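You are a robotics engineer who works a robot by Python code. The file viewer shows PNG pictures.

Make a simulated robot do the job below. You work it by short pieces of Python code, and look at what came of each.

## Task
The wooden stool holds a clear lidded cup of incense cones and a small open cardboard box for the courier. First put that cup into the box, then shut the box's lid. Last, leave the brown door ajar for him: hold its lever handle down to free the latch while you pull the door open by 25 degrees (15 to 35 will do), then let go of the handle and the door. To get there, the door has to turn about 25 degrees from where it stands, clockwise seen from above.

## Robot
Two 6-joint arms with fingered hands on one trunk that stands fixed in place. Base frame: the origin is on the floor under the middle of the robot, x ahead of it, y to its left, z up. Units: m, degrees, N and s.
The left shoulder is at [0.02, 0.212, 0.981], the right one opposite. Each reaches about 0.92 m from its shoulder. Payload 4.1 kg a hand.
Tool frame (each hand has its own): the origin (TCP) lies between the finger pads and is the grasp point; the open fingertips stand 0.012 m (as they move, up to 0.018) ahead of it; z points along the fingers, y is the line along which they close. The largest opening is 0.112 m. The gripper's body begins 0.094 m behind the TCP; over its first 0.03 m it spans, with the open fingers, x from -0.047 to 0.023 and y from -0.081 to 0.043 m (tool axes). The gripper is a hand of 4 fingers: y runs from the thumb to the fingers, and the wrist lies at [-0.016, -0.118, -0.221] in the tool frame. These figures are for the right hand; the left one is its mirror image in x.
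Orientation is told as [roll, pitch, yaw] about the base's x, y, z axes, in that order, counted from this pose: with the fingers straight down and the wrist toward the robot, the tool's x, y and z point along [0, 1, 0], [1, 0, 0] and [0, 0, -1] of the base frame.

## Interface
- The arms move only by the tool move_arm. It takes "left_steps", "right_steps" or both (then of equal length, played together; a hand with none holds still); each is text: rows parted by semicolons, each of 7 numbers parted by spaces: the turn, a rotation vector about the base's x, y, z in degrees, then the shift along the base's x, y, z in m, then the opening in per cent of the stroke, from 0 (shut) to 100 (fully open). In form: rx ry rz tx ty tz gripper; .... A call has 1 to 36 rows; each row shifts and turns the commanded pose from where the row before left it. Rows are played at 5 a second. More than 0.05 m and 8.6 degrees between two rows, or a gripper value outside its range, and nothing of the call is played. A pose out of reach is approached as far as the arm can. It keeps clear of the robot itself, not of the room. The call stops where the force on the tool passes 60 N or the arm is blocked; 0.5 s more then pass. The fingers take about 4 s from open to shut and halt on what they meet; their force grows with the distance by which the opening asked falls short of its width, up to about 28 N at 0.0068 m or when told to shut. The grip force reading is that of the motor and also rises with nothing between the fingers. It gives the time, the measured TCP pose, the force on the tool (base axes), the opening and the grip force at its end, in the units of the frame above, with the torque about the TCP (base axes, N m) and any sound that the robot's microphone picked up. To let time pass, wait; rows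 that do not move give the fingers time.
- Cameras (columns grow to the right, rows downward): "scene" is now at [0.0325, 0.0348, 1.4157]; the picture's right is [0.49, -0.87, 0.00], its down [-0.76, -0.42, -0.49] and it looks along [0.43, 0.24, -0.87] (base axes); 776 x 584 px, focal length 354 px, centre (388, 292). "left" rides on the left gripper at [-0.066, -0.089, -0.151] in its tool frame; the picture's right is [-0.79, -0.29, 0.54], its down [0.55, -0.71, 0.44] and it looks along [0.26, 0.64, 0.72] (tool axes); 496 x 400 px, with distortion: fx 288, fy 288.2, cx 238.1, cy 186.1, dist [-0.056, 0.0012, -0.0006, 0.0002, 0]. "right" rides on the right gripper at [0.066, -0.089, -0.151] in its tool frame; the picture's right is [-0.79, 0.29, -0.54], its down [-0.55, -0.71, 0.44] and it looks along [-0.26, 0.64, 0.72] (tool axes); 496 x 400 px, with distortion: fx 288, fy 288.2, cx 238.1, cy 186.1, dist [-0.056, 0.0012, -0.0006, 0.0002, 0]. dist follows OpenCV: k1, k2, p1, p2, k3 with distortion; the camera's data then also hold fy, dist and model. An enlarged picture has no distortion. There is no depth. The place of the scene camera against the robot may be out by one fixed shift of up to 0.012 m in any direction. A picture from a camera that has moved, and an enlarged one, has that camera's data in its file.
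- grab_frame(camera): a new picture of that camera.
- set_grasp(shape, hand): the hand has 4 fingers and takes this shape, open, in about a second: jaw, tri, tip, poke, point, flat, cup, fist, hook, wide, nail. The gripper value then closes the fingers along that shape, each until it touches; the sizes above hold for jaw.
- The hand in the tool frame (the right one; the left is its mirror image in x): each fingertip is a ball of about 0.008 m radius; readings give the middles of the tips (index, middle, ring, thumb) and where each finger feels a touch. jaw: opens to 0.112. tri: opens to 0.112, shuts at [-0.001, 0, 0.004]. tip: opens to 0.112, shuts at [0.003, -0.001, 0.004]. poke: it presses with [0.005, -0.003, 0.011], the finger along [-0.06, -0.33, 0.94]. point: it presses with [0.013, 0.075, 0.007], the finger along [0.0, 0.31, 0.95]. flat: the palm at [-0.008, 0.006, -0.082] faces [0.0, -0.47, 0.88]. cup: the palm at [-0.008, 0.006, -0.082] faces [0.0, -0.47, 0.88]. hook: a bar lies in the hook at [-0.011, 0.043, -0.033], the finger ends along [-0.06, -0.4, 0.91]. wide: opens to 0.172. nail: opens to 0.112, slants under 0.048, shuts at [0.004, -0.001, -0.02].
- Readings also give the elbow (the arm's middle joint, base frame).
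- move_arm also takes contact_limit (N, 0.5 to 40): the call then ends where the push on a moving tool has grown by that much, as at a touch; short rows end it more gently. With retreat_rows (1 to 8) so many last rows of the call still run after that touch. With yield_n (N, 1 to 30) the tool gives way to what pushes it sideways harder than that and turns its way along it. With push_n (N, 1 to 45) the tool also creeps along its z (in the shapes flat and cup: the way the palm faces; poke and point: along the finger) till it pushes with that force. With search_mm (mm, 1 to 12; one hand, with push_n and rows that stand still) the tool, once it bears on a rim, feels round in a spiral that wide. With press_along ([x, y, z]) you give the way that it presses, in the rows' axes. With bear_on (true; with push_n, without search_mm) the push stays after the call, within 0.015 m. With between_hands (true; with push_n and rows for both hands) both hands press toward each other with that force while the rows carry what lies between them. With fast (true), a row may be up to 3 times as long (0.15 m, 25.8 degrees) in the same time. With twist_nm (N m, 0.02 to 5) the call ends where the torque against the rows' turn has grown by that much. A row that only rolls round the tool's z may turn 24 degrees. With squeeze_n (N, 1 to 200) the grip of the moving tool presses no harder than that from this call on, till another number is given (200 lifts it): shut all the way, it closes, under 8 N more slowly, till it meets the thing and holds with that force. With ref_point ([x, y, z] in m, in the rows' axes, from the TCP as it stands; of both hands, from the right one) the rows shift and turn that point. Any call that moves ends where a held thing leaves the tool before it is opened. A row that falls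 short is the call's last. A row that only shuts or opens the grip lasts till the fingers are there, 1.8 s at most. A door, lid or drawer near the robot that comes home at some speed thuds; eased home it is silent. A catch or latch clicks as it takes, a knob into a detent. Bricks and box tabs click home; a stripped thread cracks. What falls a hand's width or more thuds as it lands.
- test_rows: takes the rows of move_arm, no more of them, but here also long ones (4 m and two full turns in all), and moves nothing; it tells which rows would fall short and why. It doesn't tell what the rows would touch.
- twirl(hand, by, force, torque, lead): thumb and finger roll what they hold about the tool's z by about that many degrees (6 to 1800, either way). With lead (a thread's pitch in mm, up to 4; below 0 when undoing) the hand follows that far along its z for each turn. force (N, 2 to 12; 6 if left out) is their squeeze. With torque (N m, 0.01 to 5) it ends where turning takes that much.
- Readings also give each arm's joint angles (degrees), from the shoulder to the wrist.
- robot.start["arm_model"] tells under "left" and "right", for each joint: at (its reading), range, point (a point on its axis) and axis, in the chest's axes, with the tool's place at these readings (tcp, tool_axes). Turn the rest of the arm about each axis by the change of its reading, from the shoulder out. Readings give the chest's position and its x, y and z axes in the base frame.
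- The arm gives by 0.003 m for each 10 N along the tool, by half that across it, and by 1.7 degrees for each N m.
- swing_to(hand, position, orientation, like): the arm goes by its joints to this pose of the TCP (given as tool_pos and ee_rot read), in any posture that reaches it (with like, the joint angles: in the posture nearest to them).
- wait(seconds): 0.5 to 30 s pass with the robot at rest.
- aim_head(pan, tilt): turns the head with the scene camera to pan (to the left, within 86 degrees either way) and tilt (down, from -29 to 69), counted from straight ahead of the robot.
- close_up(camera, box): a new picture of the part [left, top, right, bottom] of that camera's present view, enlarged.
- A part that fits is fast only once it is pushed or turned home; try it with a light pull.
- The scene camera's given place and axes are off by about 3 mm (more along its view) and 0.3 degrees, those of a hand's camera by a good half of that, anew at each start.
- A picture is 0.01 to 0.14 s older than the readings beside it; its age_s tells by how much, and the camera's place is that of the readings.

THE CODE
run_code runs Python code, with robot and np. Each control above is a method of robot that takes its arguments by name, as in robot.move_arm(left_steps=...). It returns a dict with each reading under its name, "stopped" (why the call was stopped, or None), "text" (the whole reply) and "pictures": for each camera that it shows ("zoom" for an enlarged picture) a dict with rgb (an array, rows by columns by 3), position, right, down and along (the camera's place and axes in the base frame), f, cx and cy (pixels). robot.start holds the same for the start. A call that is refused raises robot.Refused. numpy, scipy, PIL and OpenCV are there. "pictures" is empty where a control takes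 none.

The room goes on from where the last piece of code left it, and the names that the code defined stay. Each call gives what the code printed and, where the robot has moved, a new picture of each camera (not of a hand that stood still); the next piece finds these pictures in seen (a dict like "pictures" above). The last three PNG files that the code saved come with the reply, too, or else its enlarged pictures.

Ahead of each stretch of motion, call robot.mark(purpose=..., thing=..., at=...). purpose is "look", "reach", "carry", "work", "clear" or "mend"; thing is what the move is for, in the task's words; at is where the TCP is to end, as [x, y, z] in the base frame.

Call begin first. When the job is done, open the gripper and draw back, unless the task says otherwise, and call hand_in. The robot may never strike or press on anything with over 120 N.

Request:
begin()

```text
The code runs in /workdir/runs/start0.
time_s: 0.0
left_tool_pos: [0.4357, 0.1603, 1.0994]
left_ee_rot: [0.0, 0.1, 0.0]
left_ft_force: [-0.4, 0.6, -0.2]
left_torque: [-0.05, 0.0, 0.0]
left_gripper_width: 0.1115
left_finger_force: 0.1
left_shape: jaw
left_fingertips: [[-0.0118, 0.0626, 0.0047], [0.0107, 0.0644, 0.0042], [0.0342, 0.0645, -0.0008], [-0.0007, -0.0642, 0.0023]]
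left_joint angles: [-33.8, 1.2, 0.0, 117.8, -49.0, 48.1, 56.8]
left_elbow: [0.0569, 0.3155, 1.3387]
right_tool_pos: [0.5257, -0.1879, 1.1008]
right_ee_rot: [0.0, -0.1, 0.0]
right_ft_force: [0.2, 0.4, 0.5]
right_torque: [-0.02, 0.0, -0.01]
right_gripper_width: 0.1118
right_finger_force: 0.1
right_shape: jaw
right_fingertips: [[0.0124, 0.0629, 0.004], [-0.0113, 0.0636, 0.0032], [-0.0347, 0.0639, 0.0001], [-0.0007, -0.0635, 0.0019]]
right_joint angles: [-24.2, 12.2, 0.0, 101.2, -44.0, 45.6, 43.3]
right_elbow: [0.124, -0.2923, 1.33]
chest position: [-0.0002, -0.0002, 0.9811]
chest axes: [[1.0, 0.0, 0.0], [0.0, 1.0, 0.0], [0.0, 0.0, 1.0]]
head pan, tilt: [29.1, 60.9]
at 0 s; pictures: scene, right, left
```

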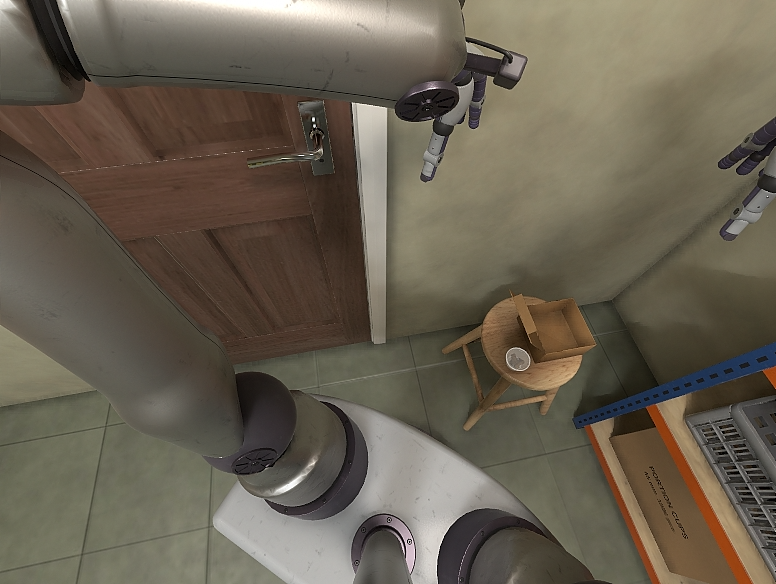

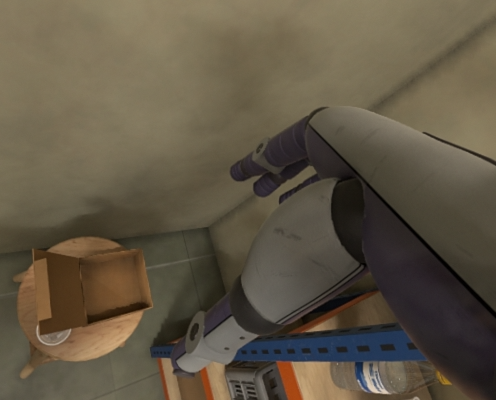

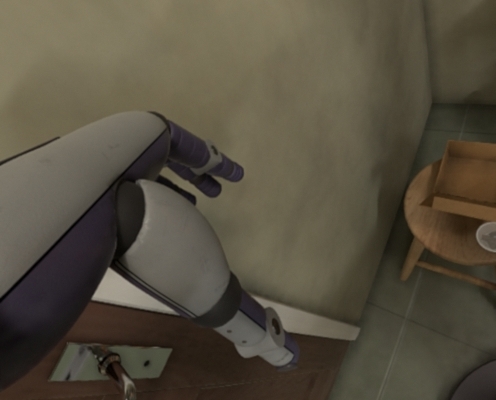

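```python
import json
print(robot.start.keys())
print(robot.start["arm_model"])
for k,p in robot.start["pictures"].items():
    print(k,{a:b for a,b in p.items() if a!='rgb'})
z1=robot.close_up(camera="scene",box=[470,270,620,400])
z2=robot.close_up(camera="right",box=[0,220,170,380])
z3=robot.close_up(camera="scene",box=[230,80,390,200])
print(z1['text'])
```

```text
dict_keys(['stopped', 'text', 'time_s', 'left_tool_pos', 'left_ee_rot', 'left_ft_force', 'left_torque', 'left_gripper_width', 'left_finger_force', 'left_shape', 'left_fingertips', 'left_joint angles', 'left_elbow', 'right_tool_pos', 'right_ee_rot', 'right_ft_force', 'right_torque', 'right_gripper_width', 'right_finger_force', 'right_shape', 'right_fingertips', 'right_joint angles', 'right_elbow', 'chest position', 'chest axes', 'head pan, tilt', 'pictures', 'arm_model'])
{'left': {'at': [-33.82, 1.18, 0.0, 117.8, -49.03, 48.1, 56.82], 'range': [[-129.0, 129.0], [-84.0, 118.0], [0.0, 0.0], [2.0, 147.0], [-164.0, 164.0], [-115.0, 115.0], [-172.0, 172.0]], 'point': [[0.02, 0.1566, -0.1514], [0.02, 0.2119, 0.0], [0.0219, 0.249, 0.1053], [0.0566, 0.3163, 0.3573], [0.1365, 0.2619, 0.3646], [0.3171, 0.1771, 0.3411], [0.3592, 0.177, 0.2852]], 'axis': [[0.0, 0.3429, 0.9394], [0.5567, 0.7804, -0.2849], [0.0, 0.0, 0.0], [0.5567, 0.7804, -0.2849], [-0.7267, 0.6236, 0.2883], [0.6689, 0.5468, 0.5036], [-0.6017, 0.0006, 0.7987]], 'slides': [False, False, False, False, False, False, False], 'tcp': [0.4353, 0.1604, 0.1197], 'tool_axes': [[0.0008, 1.0, -0.0001], [1.0, -0.0008, -0.0001], [-0.0001, -0.0001, -1.0]]}, 'right': {'at': [-24.23, 12.23, 0.0, 101.24, -44.0, 45.64, 43.28], 'range': [[-129.0, 129.0], [-84.0, 118.0], [0.0, 0.0], [2.0, 147.0], [-164.0, 164.0], [-115.0, 115.0], [-172.0, 172.0]], 'point': [[0.02, -0.1566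, -0.1514], [0.02, -0.2119, 0.0], [0.0416, -0.2402, 0.1058], [0.1243, -0.2899, 0.3506], [0.2126, -0.2517, 0.3619], [0.4066, -0.2037, 0.3409], [0.4487, -0.2037, 0.285]], 'axis': [[0.0, 0.3429, -0.9394], [-0.4104, 0.8566, 0.3127], [0.0, 0.0, 0.0], [-0.4104, 0.8566, 0.3127], [0.8365, 0.4902, -0.2451], [-0.5475, 0.728, -0.4125], [0.6018, 0.0, -0.7987]], 'slides': [False, False, False, False, False, False, False], 'tcp': [0.5248, -0.1872, 0.1195], 'tool_axes': [[0.0, 1.0, 0.0001], [1.0, 0.0, -0.0001], [-0.0001, 0.0001, -1.0]]}}
scene {'position': array([0.0325, 0.0348, 1.4157]), 'right': array([ 0.4857, -0.8742,  0.    ]), 'down': array([-0.7636, -0.4242, -0.4868]), 'along': array([ 0.4255,  0.2364, -0.8735]), 'f': 353.7, 'cx': 388.0, 'cy': 292.0, 'age_s': 0.05}
right {'position': array([ 0.435 , -0.119 ,  1.2504]), 'right': array([ 0.2863, -0.7927,  0.5381]), 'down': array([-0.7095, -0.5529, -0.437 ]), 'along': array([ 0.644 , -0.2567, -0.7208]), 'f': 288.0, 'cx': 238.1, 'cy': 186.1, 'fy': 288.2, 'dist': array([-0.056 ,  0.0012, -0.0006,  0.0002,  0.    ]), 'model': 'radial', 'age_s': 0.025}
left {'position': array([0.3456, 0.0954, 1.2519]), 'right': array([-0.2876, -0.7923, -0.5381]), 'down': array([-0.7098,  0.5535, -0.4358]), 'along': array([ 0.6431,  0.2565, -0.7216]), 'f': 288.0, 'cx': 238.1, 'cy': 186.1, 'fy': 288.2, 'dist': array([-0.056 ,  0.0012, -0.0006,  0.0002,  0.    ]), 'model': 'radial', 'age_s': 0.035}
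4.49 times; it has an f, cx and cy of its own
at 0 s; pictures: 002_zoom.png, 003_zoom.png, 004_zoom.png
```

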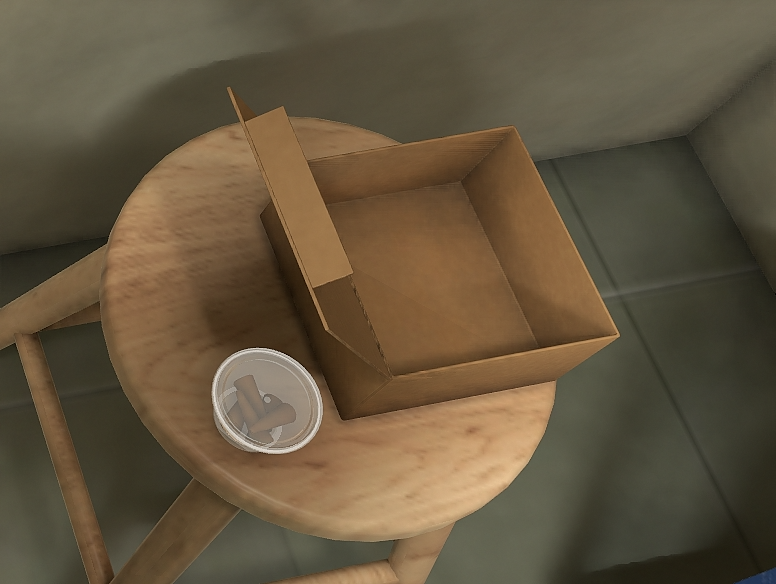

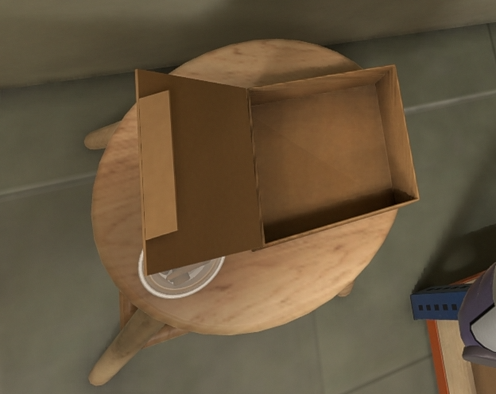

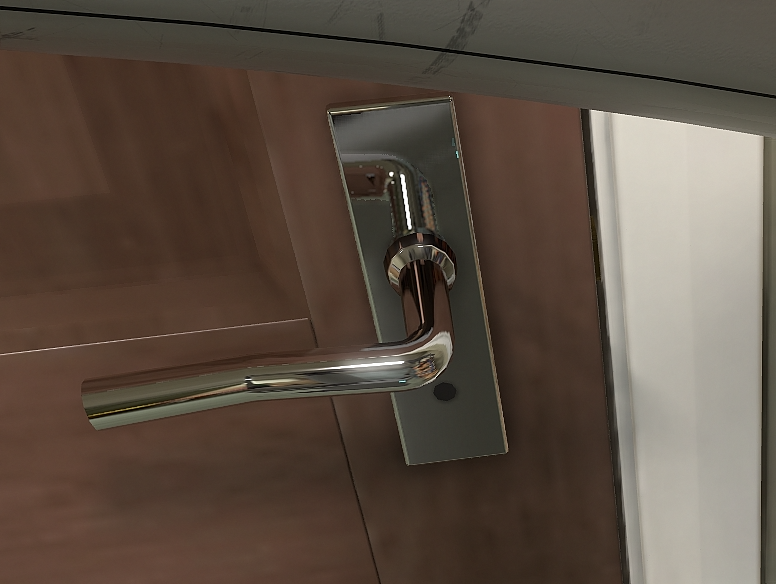

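```python
import cv2
from PIL import Image
from scipy.spatial.transform import Rotation as Rot
np.set_printoptions(precision=4,suppress=True,linewidth=160)
def ray(p,u,v):
    if 'dist' in p and p.get('dist') is not None:
        K=np.array([[p['f'],0,p['cx']],[0,p.get('fy',p['f']),p['cy']],[0,0,1]])
        x,y=cv2.undistortPoints(np.array([[[u,v]]],float),K,np.array(p['dist'],float))[0,0]
    else:
        x=(u-p['cx'])/p['f'];y=(v-p['cy'])/p.get('fy',p['f'])
    d=np.array(p['along'])+x*np.array(p['right'])+y*np.array(p['down'])
    return np.array(p['position'],float),d/np.linalg.norm(d)
def tri(*obs):
    A=np.zeros((3,3));b=np.zeros(3);R=[]
    for p,u,v in obs:
        o,d=ray(p,u,v);M=np.eye(3)-np.outer(d,d);A+=M;b+=M@o;R.append((o,M))
    X=np.linalg.solve(A,b)
    return X,np.array([np.linalg.norm(M@(X-o)) for o,M in R])
def onz(p,u,v,z):
    o,d=ray(p,u,v);return o+d*(z-o[2])/d[2]
def onplane(p,u,v,P,n):
    o,d=ray(p,u,v);return o+d*((np.array(P)-o)@n)/(d@n)
def proj(p,X):
    X=np.atleast_2d(X)-np.array(p['position'])
    z=X@p['along'];x=X@p['right']/z;y=X@p['down']/z
    if p.get('dist') is not None:
        k1,k2,p1,p2,k3=p['dist'];r2=x*x+y*y;s=1+k1*r2+k2*r2**2+k3*r2**3
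        x,y=x*s+2*p1*x*y+p2*(r2+2*x*x),y*s+p1*(r2+2*y*y)+2*p2*x*y
    return np.c_[p['cx']+p['f']*x,p['cy']+p.get('fy',p['f'])*y]
Z1=z1['pictures']['zoom'];Z2=z2['pictures']['zoom'];Z3=z3['pictures']['zoom']
def zoom(cam,box):
    return robot.close_up(camera=cam,box=box)['pictures']['zoom']
print({a:b for a,b in Z2.items() if a!='rgb'})
Z4=zoom("left",[396,130,496,280])
Z5=zoom("left",[40,320,180,400])
pts={'box far right top':((514,126),(394,65)),'box near right top':((619,337),(419,199)),'hinge near':((391,377),(265,246)),
'lid tip far':((229,87),(136,69)),'lid tip near':((327,331),(147,275)),'flap end far':((283,107),(169,90)),'flap end near':((352,273),(177,231)),
'floor far right':((461,182),(377,83))}
for k,(a,b) in pts.items(): print(k,*tri((Z1,*a),(Z2,*b)))
```

```text
{'position': array([ 0.435 , -0.119 ,  1.2504]), 'right': array([ 0.2863, -0.7927,  0.5381]), 'down': array([-0.7095, -0.5529, -0.437 ]), 'along': array([ 0.644 , -0.2567, -0.7208]), 'f': 647.7, 'cx': 613.8, 'cy': -76.6, 'age_s': 0.025}
box far right top [ 0.7321 -0.203   0.491 ] [0.0016 0.0016]
box near right top [ 0.6173 -0.3     0.489 ] [0.0004 0.0004]
hinge near [ 0.5186 -0.1831  0.4987] [0.0003 0.0003]
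lid tip far [ 0.5725 -0.0179  0.6327] [0.0026 0.0026]
lid tip near [ 0.4587 -0.1138  0.6288] [0.0016 0.0016]
flap end far [ 0.5676 -0.0478  0.6431] [0.0025 0.0025]
flap end near [ 0.4882 -0.1128  0.6435] [0.0011 0.0011]
floor far right [ 0.7363 -0.2055  0.4015] [0.0012 0.0012]
at 0 s; pictures: 005_zoom.png, 006_zoom.png
```

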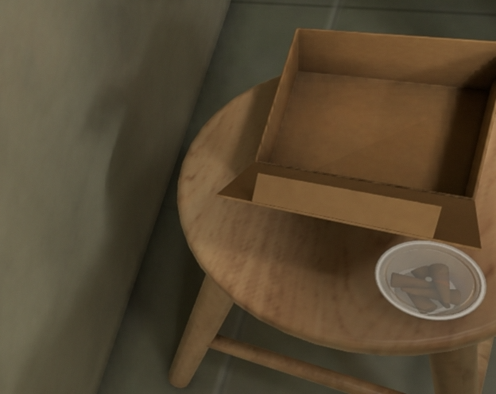

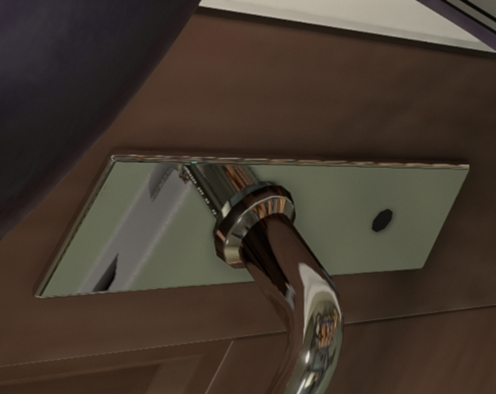

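```python
pts3={'box far right top':((514,126),(394,65),(297,28)),
'lid tip far':((229,87),(136,69),(216,194)),'lid tip near':((327,331),(147,275),(481,249)),'flap end far':((283,107),(169,90),(257,173)),'flap end near':((352,273),(177,231),(441,206)),
'floor far right':((461,182),(377,83),(298,71))}
for k,(a,b,c) in pts3.items(): print(k,*tri((Z1,*a),(Z2,*b),(Z4,*c)),*tri((Z2,*b),(Z4,*c)))
print('hinge far',tri((Z2,250,89),(Z4,256,162)))
print('cup',tri((Z1,267.5,400.5),(Z4,431,280)),tri((Z1,267.5,400.5),(Z4,431,280),(Z2,182,262)))
print('plate top right',tri((Z3,452,97),(Z5,112,157)))
print('plate top left',tri((Z3,328,108),(Z5,36,296)))
print('plate bot right',tri((Z3,507,452),(Z5,469,167)))
print('plate bot left',tri((Z3,408,465),(Z5,423,268)))
print('keyhole',tri((Z3,445,392),(Z5,382,220)))
Z6=zoom("scene",[490,335,555,385])
Z7=zoom("left",[460,210,496,260])
Z8=zoom("right",[25,305,90,360])
```

```text
box far right top [ 0.7234 -0.2023  0.5105] [0.0056 0.0034 0.0062] [ 0.7133 -0.1965  0.5391] [0.0007 0.0007]
lid tip far [ 0.5713 -0.0203  0.6403] [0.0047 0.0035 0.0054] [ 0.5673 -0.0203  0.6617] [0. 0.]
lid tip near [ 0.4585 -0.1154  0.6363] [0.0042 0.003  0.0055] [ 0.458  -0.1127  0.6577] [0.0002 0.0002]
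flap end far [ 0.5664 -0.0497  0.6505] [0.0045 0.0033 0.0051] [ 0.5627 -0.0489  0.6706] [0. 0.]
flap end near [ 0.4879 -0.1143  0.6511] [0.0043 0.0024 0.0057] [ 0.4864 -0.112   0.6716] [0.0004 0.0004]
floor far right [ 0.7264 -0.2049  0.4232] [0.0054 0.0037 0.006 ] [ 0.7169 -0.1998  0.4527] [0.0017 0.0017]
hinge far (array([ 0.6255, -0.0895,  0.5299]), array([0.0011, 0.0011]))
cup (array([ 0.4887, -0.1334,  0.4612]), array([0.0045, 0.0045])) (array([ 0.4849, -0.1304,  0.4714]), array([0.0041, 0.0055, 0.0015]))
plate top right (array([0.4632, 0.3943, 1.0694]), array([0.0024, 0.0024]))
plate top left (array([0.4373, 0.426 , 1.0695]), array([0.0018, 0.0018]))
plate bot right (array([0.4657, 0.3991, 0.9121]), array([0.0012, 0.0012]))
plate bot left (array([0.4379, 0.4289, 0.9139]), array([0.001, 0.001]))
keyhole (array([0.4507, 0.4127, 0.9487]), array([0.0016, 0.0016]))
at 0 s; pictures: 007_zoom.png, 008_zoom.png, 009_zoom.png
```

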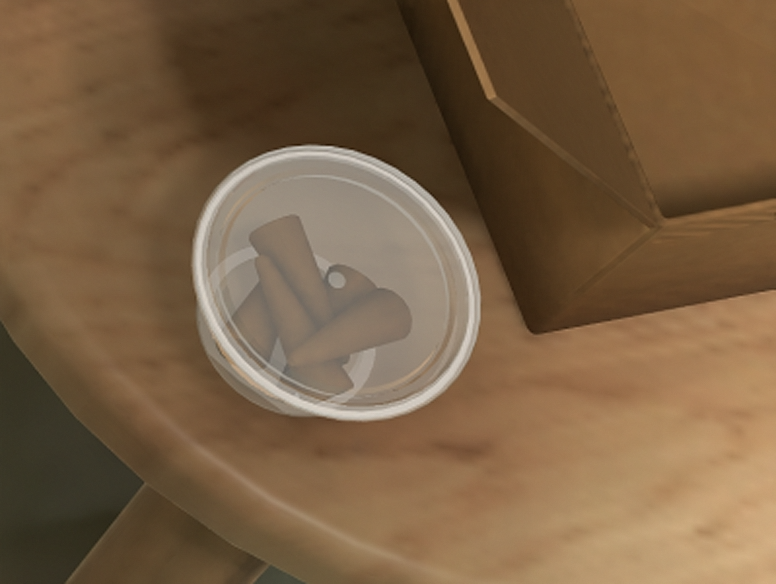

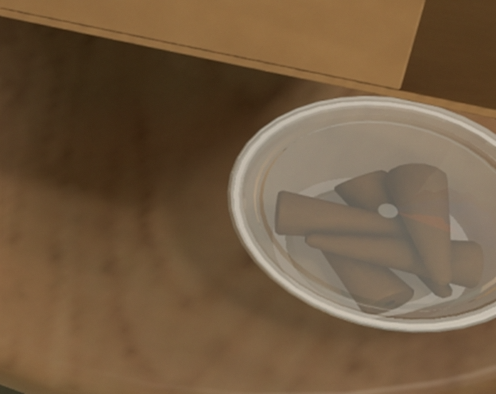

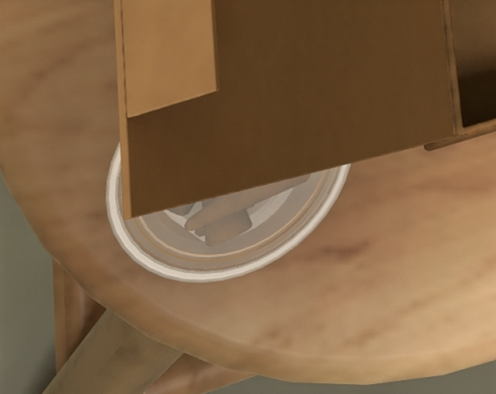

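```python
R0=np.array([[0,1,0],[1,0,0],[0,0,-1.]]).T
def Rtool(rpy): return Rot.from_euler('xyz',rpy,degrees=True).as_matrix()@R0
def rpy_of(R): return Rot.from_matrix(R@R0.T).as_euler('xyz',degrees=True)
def tips(st,h): return np.array(st[h+'_tool_pos'])+np.array(st[h+'_fingertips'])@Rtool(st[h+'_ee_rot']).T
S=robot.start
sc=S['pictures']['scene']
def mark_img(p,X,name,r=0.008,scale=1):
    im=np.ascontiguousarray(p['rgb']).copy()
    for x in np.atleast_2d(X):
        u,v=proj(p,x)[0];rr=p['f']*r/((x-p['position'])@p['along'])
        cv2.circle(im,(int(round(u)),int(round(v))),max(1,int(abs(rr))),(0,255,0),1);cv2.circle(im,(int(round(u)),int(round(v))),1,(255,0,0),-1)
    Image.fromarray(im).save(name)
print(proj(sc,tips(S,'left')),proj(sc,tips(S,'right')))
ZA=zoom("scene",[400,100,520,190]);ZB=zoom("scene",[670,140,776,250])
mark_img(ZA,tips(S,'left'),'a.png');mark_img(ZB,tips(S,'right'),'b.png')
```

```text
[[476.7384 118.7788]
 [462.7536 112.9713]
 [448.4304 104.7847]
 [431.4746 169.3187]] [[733.0155 155.0056]
 [753.7398 160.2446]
 [776.463  164.2963]
 [739.2263 223.248 ]]
at 0 s; pictures: a.png, b.png
```

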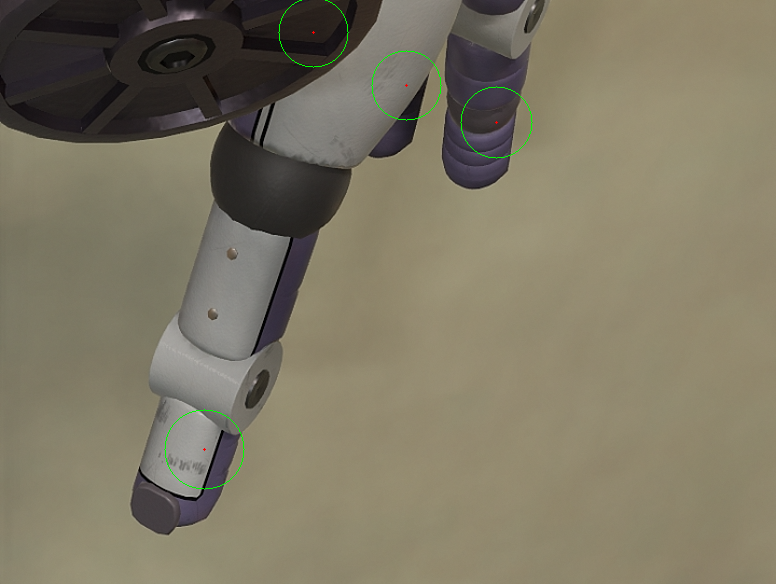

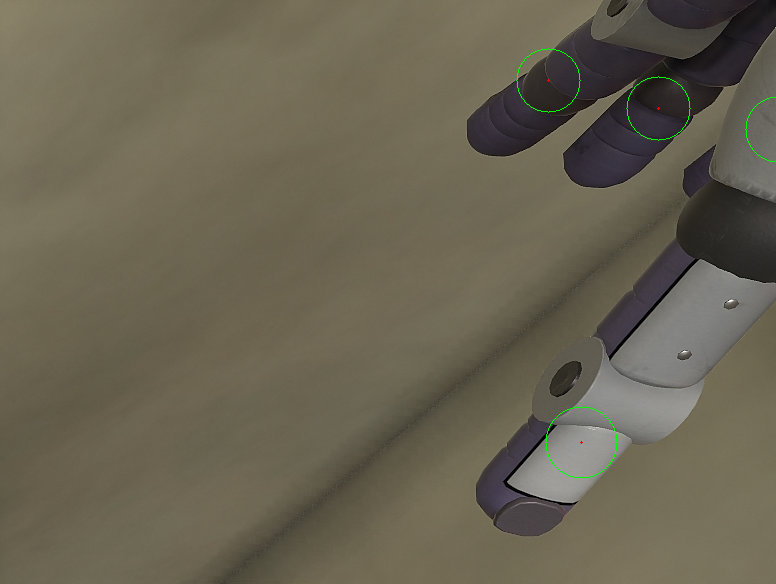

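```python
ZC=zoom("scene",[560,280,660,355]);ZD=zoom("right",[150,210,240,282]);ZE=zoom("left",[410,85,496,155])
```

```text
at 0 s; pictures: 012_zoom.png, 013_zoom.png, 014_zoom.png
```

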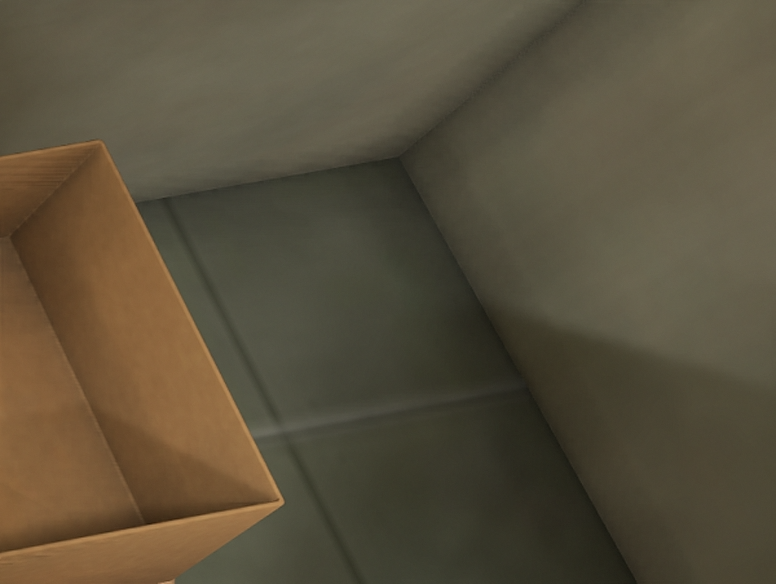

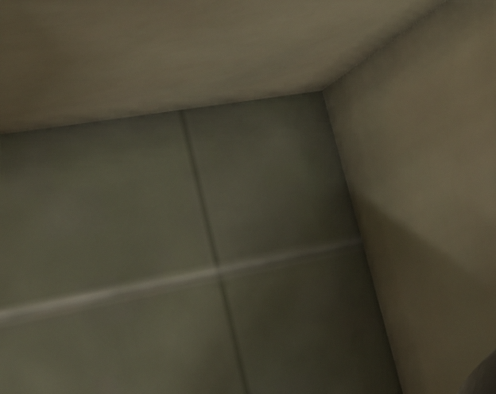

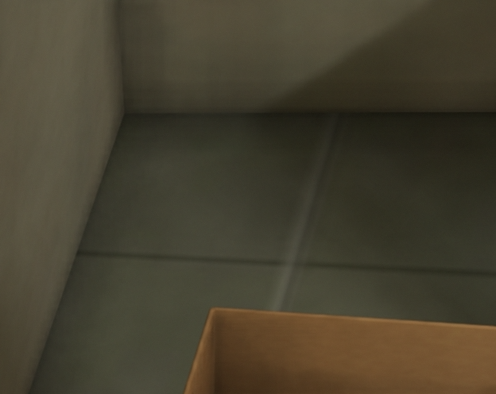

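```python
from scipy.optimize import least_squares
for p in (Z1,Z3,Z6,ZA,ZB,ZC,sc): p['cam']='scene'
for p in (Z2,Z8,ZD,S['pictures']['right']): p['cam']='right'
for p in (Z4,Z5,Z7,ZE,S['pictures']['left']): p['cam']='left'
CAL={c:np.zeros(6) for c in ('scene','right','left')}
def cor(p,cal=None):
    cal=CAL if cal is None else cal
    c=cal[p['cam']];M=np.c_[p['right'],p['down'],p['along']]
    q=dict(p);M2=M@Rot.from_rotvec(c[3:]).as_matrix()
    q['position']=p['position']+(c[:3] if p['cam']=='scene' else M@c[:3])
    q['right'],q['down'],q['along']=M2.T
    return q
OB={k:[(Z1,*a),(Z2,*b),(Z4,*c)] for k,(a,b,c) in pts3.items()}
OB['box far right top']+= [(ZC,101,141),(ZE,213,308)]
OB['box near right top']=[(Z1,619,337),(Z2,419,199),(ZC,283,503)]
OB['hinge near']=[(Z1,391,377),(Z2,265,246),(Z6,660,226),(Z8,459,136)]
OB['hinge far']=[(Z2,250,89),(Z4,256,162)]
OB['cup dot']=[(Z6,336.5,280),(Z7,388,211)]
OB['plate tr']=[(Z3,452,97),(Z5,112,157)];OB['plate tl']=[(Z3,328,108),(Z5,36,296)];OB['plate br']=[(Z3,507,452),(Z5,469,167)];OB['plate bl']=[(Z3,408,465),(Z5,423,268)];OB['key']=[(Z3,445,392),(Z5,382,220)]
OB['F corner']=[(ZC,400,157),(ZD,323,91),(ZE,125,113)]
OB['F cross']=[(ZC,283,429),(ZD,218,270),(ZE,288,263)]
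OB['F wall1']=[(ZC,165,199),(ZD,181,110),(ZE,77,253)]
OB['F wall2']=[(ZC,525,385),(ZD,360,241),(ZE,332,113)]
tl,tr=tips(S,'left'),tips(S,'right')
KN=[(ZA,174,493,tl[3]),(ZA,475,158,tl[0]),(ZB,497,127,tr[0]),(ZB,594,157,tr[1]),(ZB,519,493,tr[3])]
def bundle():
    keys=list(OB)
    x0=np.r_[np.concatenate([CAL[c] for c in ('scene','right','left')]),np.concatenate([tri(*OB[k])[0] for k in keys])]
    def f(x):
        cal={'scene':x[:6],'right':x[6:12],'left':x[12:18]}
        r=[x[:3]/0.008,x[3:6]/np.radians(.3),x[6:9]/.002,x[9:12]/np.radians(.18),x[12:15]/.002,x[15:18]/np.radians(.18)]
        cache={}
        def C(p):
            if id(p) not in cache: cache[id(p)]=cor(p,cal)
            return cache[id(p)]
        for i,k in enumerate(keys):
            X=x[18+3*i:21+3*i]
            for p,u,v in OB[k]: r.append((proj(C(p),X)[0]-[u,v])/p['f']/0.0012)
            if k.startswith('F '): r.append([X[2]/0.001])
        for p,u,v,X in KN: r.append((proj(C(p),X)[0]-[u,v])/p['f']/0.004)
        return np.concatenate(r)
    s=least_squares(f,x0)
    for i,c in enumerate(('scene','right','left')): CAL[c]=s.x[6*i:6*i+6];print(c,CAL[c][:3],np.degrees(CAL[c][3:]))
    sd=np.sqrt(np.diag(np.linalg.inv(s.jac.T@s.jac)))
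    P={k:s.x[18+3*i:21+3*i] for i,k in enumerate(keys)}
    for i,k in enumerate(keys): print(k,P[k],sd[18+3*i:21+3*i])
    print('chi2',2*s.cost,len(s.fun)-len(x0))
    return P
P=bundle()
```

```text
scene [0.004  0.0001 0.0072] [-0.0028  0.4453 -0.304 ]
right [0.0033 0.0003 0.0022] [-0.1787  0.1177 -0.0598]
left [ 0.0003 -0.0012 -0.0042] [ 0.1158 -0.0603 -0.0283]
box far right top [ 0.7171 -0.2031  0.5333] [0.0029 0.0018 0.0037]
lid tip far [ 0.5702 -0.0246  0.6552] [0.0021 0.0013 0.0033]
lid tip near [ 0.4592 -0.1181  0.652 ] [0.0018 0.0013 0.0033]
flap end far [ 0.5653 -0.0535  0.6654] [0.0021 0.0013 0.0032]
flap end near [ 0.488  -0.1171  0.6667] [0.0019 0.0013 0.0032]
floor far right [ 0.7202 -0.2061  0.4477] [0.0031 0.002  0.0046]
box near right top [ 0.6081 -0.2963  0.53  ] [0.0027 0.002  0.0043]
hinge near [ 0.5156 -0.1858  0.5297] [0.0021 0.0016 0.0038]
hinge far [ 0.629  -0.0948  0.5227] [0.0026 0.0016 0.0046]
cup dot [ 0.4879 -0.1329  0.4863] [0.0023 0.002  0.0056]
plate tr [0.4591 0.3841 1.0806] [0.0023 0.0033 0.0025]
plate tl [0.4342 0.4157 1.0797] [0.002  0.0035 0.0024]
plate br [0.4598 0.385  0.9309] [0.0024 0.0034 0.0039]
plate bl [0.4336 0.4149 0.9311] [0.0022 0.0036 0.0038]
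key [0.446  0.3994 0.9652] [0.0022 0.0035 0.0035]
F corner [ 1.2001 -0.5045  0.    ] [0.0039 0.0031 0.001 ]
F cross [ 0.9924 -0.4831  0.    ] [0.0034 0.0029 0.001 ]
F wall1 [ 1.1046 -0.3896  0.    ] [0.0036 0.0029 0.001 ]
F wall2 [ 1.0869 -0.5964 -0.    ] [0.0036 0.0032 0.001 ]
chi2 36.06639700355519 63
at 0 s; pictures: none, as the robot has not moved
```

```python
robot.mark(purpose="look",thing="stool with the cup and the box",at=list(S['right_tool_pos']))
r=robot.aim_head(pan=-20,tilt=50)
print(r['text']);print(r['pictures'].keys())
```

```text
time_s: 1.6
left_tool_pos: [0.4357, 0.1603, 1.0994]
left_ee_rot: [0.0, 0.1, 0.0]
left_ft_force: [0.4, 0.6, 0.2]
left_torque: [0.01, -0.02, 0.02]
left_gripper_width: 0.1115
left_finger_force: 0.1
left_shape: jaw
left_fingertips: [[-0.0118, 0.0626, 0.0047], [0.0107, 0.0644, 0.0042], [0.0342, 0.0645, -0.0008], [-0.0007, -0.0642, 0.0023]]
left_joint angles: [-33.8, 1.2, 0.0, 117.8, -49.0, 48.1, 56.8]
left_elbow: [0.0569, 0.3155, 1.3387]
right_tool_pos: [0.5257, -0.1879, 1.1008]
right_ee_rot: [0.0, -0.1, 0.0]
right_ft_force: [0.2, 0.5, -0.1]
right_torque: [0.02, 0.02, 0.0]
right_gripper_width: 0.1118
right_finger_force: 0.1
right_shape: jaw
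right_fingertips: [[0.0124, 0.0629, 0.004], [-0.0113, 0.0636, 0.0032], [-0.0347, 0.0639, 0.0001], [-0.0007, -0.0635, 0.0019]]
right_joint angles: [-24.2, 12.2, 0.0, 101.2, -44.0, 45.6, 43.3]
right_elbow: [0.124, -0.2923, 1.33]
chest position: [-0.0002, -0.0002, 0.9811]
chest axes: [[1.0, 0.0, 0.0], [0.0, 1.0, 0.0], [0.0, 0.0, 1.0]]
head pan, tilt: [-20.1, 50.1]
dict_keys([])
at 2 s; pictures: scene
```

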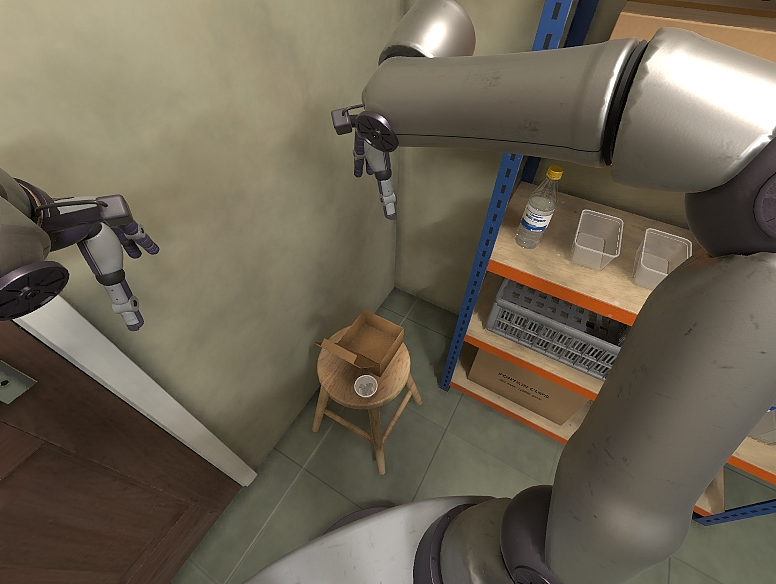

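```python
sc2=seen['scene'];sc2['cam']='scene'
print({a:b for a,b in sc2.items() if a!='rgb'})
def zoom(cam,box):
    p=robot.close_up(camera=cam,box=box)['pictures']['zoom'];p['cam']=cam;return p
E=np.array([0.769,0.639,0]);E/=np.linalg.norm(E);T=np.array([-E[1],E[0],0]);UP=np.array([0,0,1.])
def et(X): X=np.array(X);return np.array([X@E,X@T,X[...,2]]).T
for nm,(u,v) in {'post':(444,390),'post2':(699,521),'corner':(394,286),'frame':(250,486)}.items():
    X=onz(cor(sc2),u,v,0);print(nm,X,et(X))
ZF=zoom("scene",[305,305,435,403]);ZG=zoom("scene",[0,170,220,335]);ZH=zoom("scene",[290,90,470,225])
```

```text
{'position': array([ 0.0496, -0.029 ,  1.4305]), 'right': array([-0.3429, -0.9394,  0.    ]), 'down': array([-0.7202,  0.2629, -0.6421]), 'along': array([ 0.6031, -0.2201, -0.7667]), 'f': 353.7, 'cx': 388.0, 'cy': 292.0, 'age_s': 0.025, 'cam': 'scene'}
post [ 0.5809 -0.4933  0.    ] [ 0.1315 -0.7506  0.    ]
post2 [-0.1538 -1.1139  0.    ] [-0.8302 -0.7584  0.    ]
corner [ 1.2081 -0.5002 -0.    ] [ 0.6095 -1.1568 -0.    ]
frame [0.4871 0.3303 0.    ] [ 0.5857 -0.0573  0.    ]
at 2 s; pictures: 017_zoom.png, 018_zoom.png, 019_zoom.png
```

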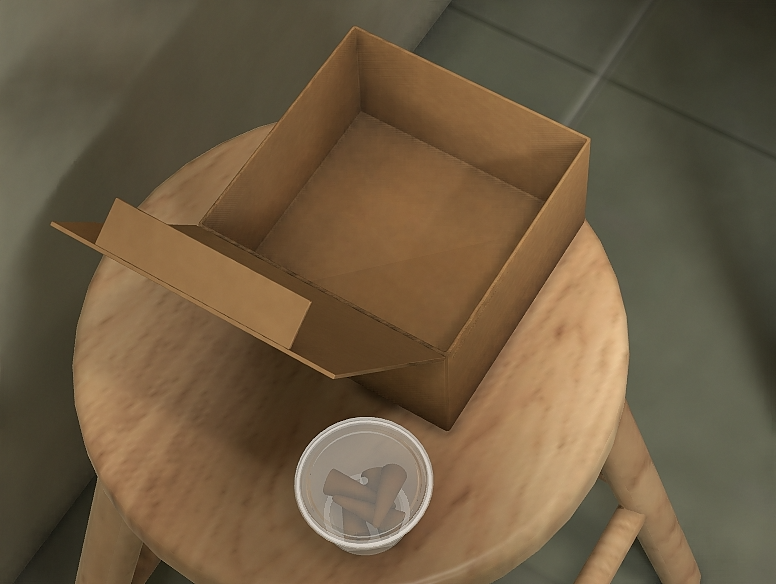

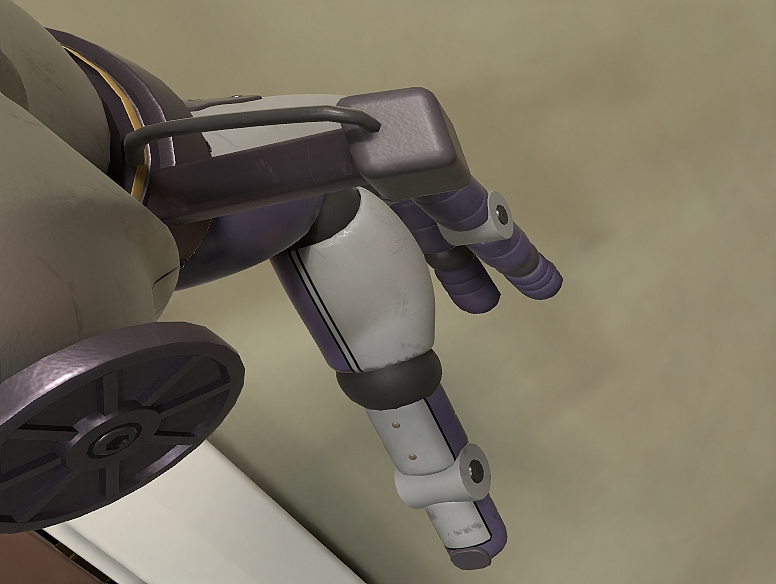

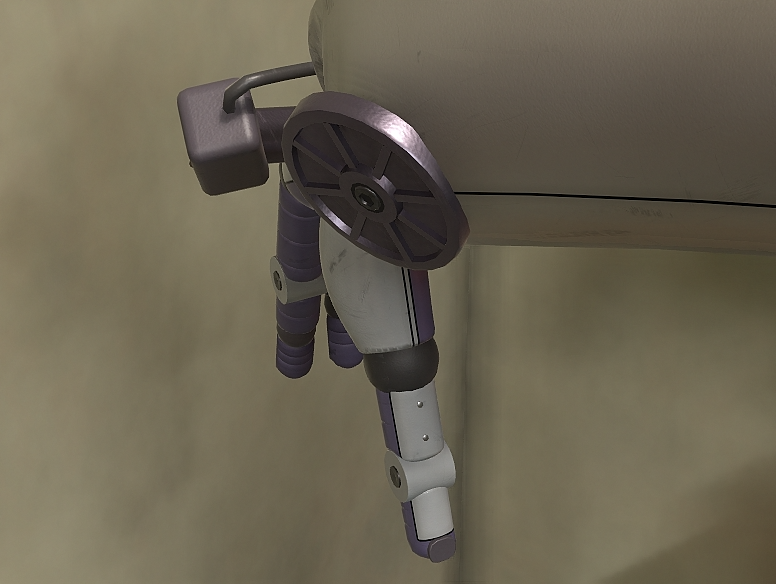

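```python
OB['box far right top'].append((ZF,355,26));OB['box near right top'].append((ZF,590,139));OB['hinge near'].append((ZF,447,357));OB['hinge far'].append((ZF,199,225))
OB['lid tip far'].append((ZF,52,223));OB['lid tip near'].append((ZF,334,376));OB['flap end far'].append((ZF,116,198));OB['flap end near'].append((ZF,311,301))
OB['floor far right'].append((ZF,361,111));OB['cup dot'].append((ZF,363.5,481));OB['F cross'].append((ZF,599,75))
OB['base near hinge']=[(ZF,448,432),(Z6,533,335),(Z8,423,150)]
KN+=[(ZG,474,530,tl[3]),(ZG,538,277,tl[0]),(ZH,294,360,tr[0]),(ZH,434,537,tr[3])]
P=bundle()
for k in P: print(k,et(P[k]))
# cup rim fit
def rimfit(obs):
    def f(x):
        return [np.linalg.norm(onz(cor(p),u,v,x[2])[:2]-x[:2])-x[3] for p,u,v in obs]
    s=least_squares(f,[.488,-.133,.487,.033]);return s.x,np.abs(s.fun).max()
print(rimfit([(Z6,192,262),(Z6,310,145),(Z6,481,300),(Z6,365,421),(Z7,228,197),(Z7,365,96),(Z7,425,334),(Z8,106,190),(Z8,195,282),(Z8,330,205),(ZF,295,485),(ZF,363,417),(ZF,434,478),(ZF,364,546)]))
```

```text
scene [ 0.0013 -0.0005  0.0053] [ 0.1471  0.5346 -0.4593]
right [0.0037 0.0004 0.0024] [-0.0659  0.1825 -0.1486]
left [ 0.001  -0.0005 -0.0036] [ 0.1863 -0.1069 -0.1874]
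box far right top [ 0.7197 -0.2043  0.5316] [0.0023 0.0013 0.0034]
lid tip far [ 0.5718 -0.0253  0.6531] [0.0017 0.0007 0.0029]
lid tip near [ 0.4606 -0.1191  0.6507] [0.0013 0.0008 0.0029]
flap end far [ 0.5668 -0.0543  0.6639] [0.0017 0.0007 0.0029]
flap end near [ 0.4894 -0.1181  0.6651] [0.0014 0.0008 0.0028]
floor far right [ 0.7225 -0.2069  0.447 ] [0.0025 0.0014 0.0041]
box near right top [ 0.6105 -0.2978  0.5285] [0.0022 0.0015 0.0039]
hinge near [ 0.5175 -0.1871  0.5274] [0.0016 0.001  0.0034]
hinge far [ 0.6305 -0.0954  0.5231] [0.002  0.0009 0.0039]
cup dot [ 0.4898 -0.1343  0.4842] [0.0018 0.0012 0.0045]
plate tr [0.4593 0.3856 1.0782] [0.0022 0.0027 0.002 ]
plate tl [0.4341 0.4173 1.0772] [0.002  0.0028 0.0019]
plate br [0.4603 0.3862 0.9279] [0.0022 0.0028 0.0032]
plate bl [0.4339 0.4162 0.928 ] [0.0021 0.003  0.0031]
key [0.4462 0.4007 0.9622] [0.0021 0.0029 0.0029]
F corner [ 1.2047 -0.5058  0.0001] [0.0021 0.0021 0.001 ]
F cross [ 0.9961 -0.4846 -0.    ] [0.0017 0.0017 0.001 ]
F wall1 [ 1.1086 -0.3907  0.    ] [0.002  0.0019 0.001 ]
F wall2 [ 1.0914 -0.5979  0.    ] [0.002 0.002 0.001]
base near hinge [ 0.5173 -0.1864  0.4495] [0.0017 0.0011 0.0041]
chi2 54.858886648152556 96
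box far right top [ 0.4229 -0.6171  0.5316]
lid tip far [ 0.4236 -0.3849  0.6531]
lid tip near [ 0.2781 -0.386   0.6507]
flap end far [ 0.4013 -0.404   0.6639]
flap end near [ 0.3009 -0.4036  0.6651]
floor far right [ 0.4235 -0.6209  0.447 ]
box near right top [ 0.2792 -0.6192  0.5285]
hinge near [ 0.2785 -0.4747  0.5274]
hinge far [ 0.424  -0.4763  0.5231]
cup dot [ 0.2909 -0.4164  0.4842]
plate tr [0.5997 0.0031 1.0782]
plate tl [0.6006 0.0435 1.0772]
plate br [0.6008 0.0029 0.9279]
plate bl [0.5997 0.0428 0.928 ]
key [0.5993 0.023  0.9622]
F corner [ 0.6033 -1.159   0.0001]
F cross [ 0.4564 -1.0093 -0.    ]
F wall1 [ 0.6029 -1.009   0.    ]
F wall2 [ 0.4573 -1.1574  0.    ]
base near hinge [ 0.2787 -0.474   0.4495]
(array([ 0.4898, -0.1345,  0.4844,  0.0335]), np.float64(0.0011159790762321764))
at 2 s; pictures: none, as the robot has not moved
```

```python
AM=S['arm_model'];CH=np.array(S['chest position'])
def fk(h,q):
    m=AM[h];R=np.eye(3);t=np.zeros(3);pts=[]
    for i in range(7):
        p=np.array(m['point'][i]);a=np.array(m['axis'][i])
        pts.append(R@p+t+CH)
        if np.linalg.norm(a)>0:
            Ri=Rot.from_rotvec(a/np.linalg.norm(a)*np.radians(q[i]-m['at'][i])).as_matrix()
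            t=t+R@(p-Ri@p);R=R@Ri
    return R@np.array(m['tcp'])+t+CH,R@np.array(m['tool_axes']).T,np.array(pts)
IDX=[0,1,3,4,5,6]
def ik(h,p,R,q0):
    rg=np.array(AM[h]['range'])[IDX]
    def full(x): q=np.zeros(7);q[IDX]=x;return q
    def f(x):
        a,B,_=fk(h,full(x));return np.r_[a-p,0.2*Rot.from_matrix(B@R.T).as_rotvec()]
    s=least_squares(f,np.clip(np.array(q0,float)[IDX],rg[:,0]+.01,rg[:,1]-.01),bounds=(rg[:,0],rg[:,1]),x_scale=30)
    return full(s.x),np.linalg.norm(s.fun)
def seg(a,b,r,n=6): return [np.r_[np.array(a)+(np.array(b)-np.array(a))*s,r] for s in np.linspace(0,1,n)]
def hand_sph(w,h='right'):
    y=w/2+.008;L=[]
    for x0,x1 in ((.014,.011),(-.011,-.011),(-.038,-.034)):
        ym=0.04+0.42*y
        L+=seg((x0,.028,-.085),(x0,ym,-.045),.012)+seg((x0,ym,-.045),(x1,y+.002,-.015),.010)+seg((x1,y+.002,-.015),(x1,y,.004),.008,3)
        L+=seg((x0*.75-.003,.028,-.088),(x0*.75-.003,-.04,-.125),.016)
    L+=seg((.006,-.035,-.105),(.004,-.025-.4*y,-.06),.018)+seg((.002,-.025-.4*y,-.06),(0,-y,-.018),.012)+seg((0,-y,-.018),(0,-y,.002),.009,3)
    L+=seg((-.0165,-.07,-.157),(-.0165,-.118,-.221),.042)
    L+=seg((.069,-.097,-.160),(0,-.085,-.17),.022)
    L=np.array(L)
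    if h=='left': L[:,0]*=-1
    return L
YAW0=np.degrees(np.arctan2(E[1],E[0]))
def W(e,t,z): return e*E+t*T+z*UP
def Rg(psi,th,phi=0):
    # psi: yaw from E; th: lean of the hand's body toward tool +x; phi: fingers pitched forward
    return Rot.from_euler('z',YAW0+psi,degrees=True).as_matrix()@Rot.from_euler('x',-th,degrees=True).as_matrix()@Rot.from_euler('y',-phi,degrees=True).as_matrix()@R0
def rectd(X,o,a,b):
    la,lb=np.linalg.norm(a),np.linalg.norm(b);a=a/la;b=b/lb;d=X-o
    return np.linalg.norm(d-np.outer(np.clip(d@a,0,la),a)-np.outer(np.clip(d@b,0,lb),b),axis=1)
BX=dict(e0=.2785,e1=.4235,t0=-.475,t1=-.619,z0=.448,z1=.529)
def rects(ang=126):
    b=BX;L=b['e1']-b['e0'];D=b['t1']-b['t0'];H=b['z1']-b['z0'];a=np.radians(ang)
    d=-T*np.cos(a)+UP*np.sin(a);n=-T*np.sin(a)-UP*np.cos(a)
    return {'back':(W(b['e0'],b['t0'],b['z0']),L*E,H*UP),'front':(W(b['e0'],b['t1'],b['z0']),L*E,H*UP),'near':(W(b['e0'],b['t0'],b['z0']),D*T,H*UP),'far':(W(b['e1'],b['t0'],b['z0']),D*T,H*UP),
      'lid':(W(b['e0'],b['t0'],b['z1']),L*E,.152*d),'flap':(W(b['e0']+.022,b['t0'],b['z1'])+.15*d,.1*E,.024*n)}
def clear(p,R,w,ang=126,h='right'):
    s=hand_sph(w,h);X=p+s[:,:3]@R.T
    return {k:round(float((rectd(X,*r)-s[:,3]).min()),3) for k,r in rects(ang).items()}
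CUP=np.array([.4898,-.1345,.481])
q0=S['right_joint angles']
print(et(Rg(0,30)[:,2]),et(Rg(0,0,20)[:,2]))
for psi in (-40,-20,0,20,40,60):
  for th in (0,10,20,30):
    R=Rg(psi,th);p=CUP+.007*R[:,2];q,e=ik('right',p,R,q0);c=clear(p,R,.088)
    print(psi,th,{k:c[k] for k in('back','lid')},q.round(0),round(e,3),et(fk('right',q)[2][3]).round(2))
```

```text
[-0.    -0.5   -0.866] [ 0.342  -0.     -0.9397]
-40 0 {'back': -0.008, 'lid': -0.013} [ -3.  86.   0. 101.  24. -48. -27.] 0.0 [ 0.18 -0.4   0.98]
-40 10 {'back': -0.009, 'lid': -0.016} [  10.   87.    0.  110. -161.   62.  144.] 0.0 [ 0.13 -0.46  0.94]
-40 20 {'back': -0.01, 'lid': -0.011} [   4.   90.    0.  109. -150.   68.  137.] 0.0 [ 0.16 -0.42  0.94]
-40 30 {'back': -0.007, 'lid': -0.008} [  -1.   93.    0.  106. -139.   73.  131.] 0.0 [ 0.18 -0.39  0.93]
-20 0 {'back': -0.01, 'lid': -0.012} [  2.  83.   0. 104.   5. -43. -33.] 0.0 [ 0.16 -0.43  0.98]
-20 10 {'back': -0.004, 'lid': -0.011} [ -3.  86.   0. 103.  18. -48. -44.] 0.0 [ 0.18 -0.4   0.98]
-20 20 {'back': -0.001, 'lid': -0.002} [ -7.  89.   0. 100.  28. -55. -53.] 0.0 [ 0.2  -0.37  0.97]
-20 30 {'back': -0.0, 'lid': 0.005} [   8.   92.    0.  109. -162.   74.  120.] 0.0 [ 0.14 -0.44  0.92]
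0 0 {'back': 0.009, 'lid': -0.014} [  7.  81.   0. 104. -15. -33. -37.] 0.0 [ 0.13 -0.45  0.98]
0 10 {'back': 0.015, 'lid': -0.014} [  3.  83.   0. 106.  -2. -42. -50.] 0.0 [ 0.15 -0.43  0.98]
0 20 {'back': 0.015, 'lid': 0.001} [ -1.  86.   0. 106.   7. -52. -60.] 0.0 [ 0.17 -0.41  0.97]
0 30 {'back': 0.016, 'lid': 0.017} [ -4.  90.   0. 106.  14. -63. -66.] 0.0 [ 0.19 -0.38  0.96]
20 0 {'back': 0.028, 'lid': -0.013} [ 11.  80.   0. 102. -43. -23. -32.] 0.0 [ 0.11 -0.47  0.98]
20 10 {'back': 0.035, 'lid': -0.015} [  8.  81.   0. 105. -23. -32. -53.] 0.0 [ 0.13 -0.45  0.98]
20 20 {'back': 0.035, 'lid': -0.003} [  6.  83.   0. 108. -13. -44. -66.] 0.0 [ 0.14 -0.44  0.98]
20 30 {'back': 0.035, 'lid': 0.014} [  4.  87.   0. 110.  -7. -57. -75.] 0.0 [ 0.15 -0.43  0.96]
40 0 {'back': 0.023, 'lid': -0.016} [ 17.  81.   0.  96. -95. -18.  -3.] 0.0 [ 0.08 -0.49  0.96]
40 10 {'back': 0.027, 'lid': -0.014} [ 12.  80.   0. 103. -54. -23. -45.] 0.0 [ 0.11 -0.47  0.98]
40 20 {'back': 0.025, 'lid': -0.007} [ 11.  81.   0. 107. -36. -33. -67.] 0.0 [ 0.11 -0.47  0.98]
40 30 {'back': 0.024, 'lid': 0.01} [ 11.  83.   0. 110. -29. -45. -80.] 0.0 [ 0.12 -0.46  0.96]
60 0 {'back': 0.007, 'lid': -0.015} [  21.   86.    0.   77. -154.  -32.   37.] 0.0 [ 0.07 -0.49  0.93]
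60 10 {'back': 0.009, 'lid': -0.014} [  20.   82.    0.   94. -116.  -20.   -7.] 0.0 [ 0.07 -0.5   0.96]
60 20 {'back': 0.007, 'lid': -0.01} [ 17.  80.   0. 102. -74. -23. -51.] 0.0 [ 0.09 -0.49  0.97]
60 30 {'back': 0.006, 'lid': 0.005} [ 17.  81.   0. 106. -59. -32. -74.] 0.0 [ 0.08 -0.49  0.96]
at 2 s; pictures: none, as the robot has not moved
```

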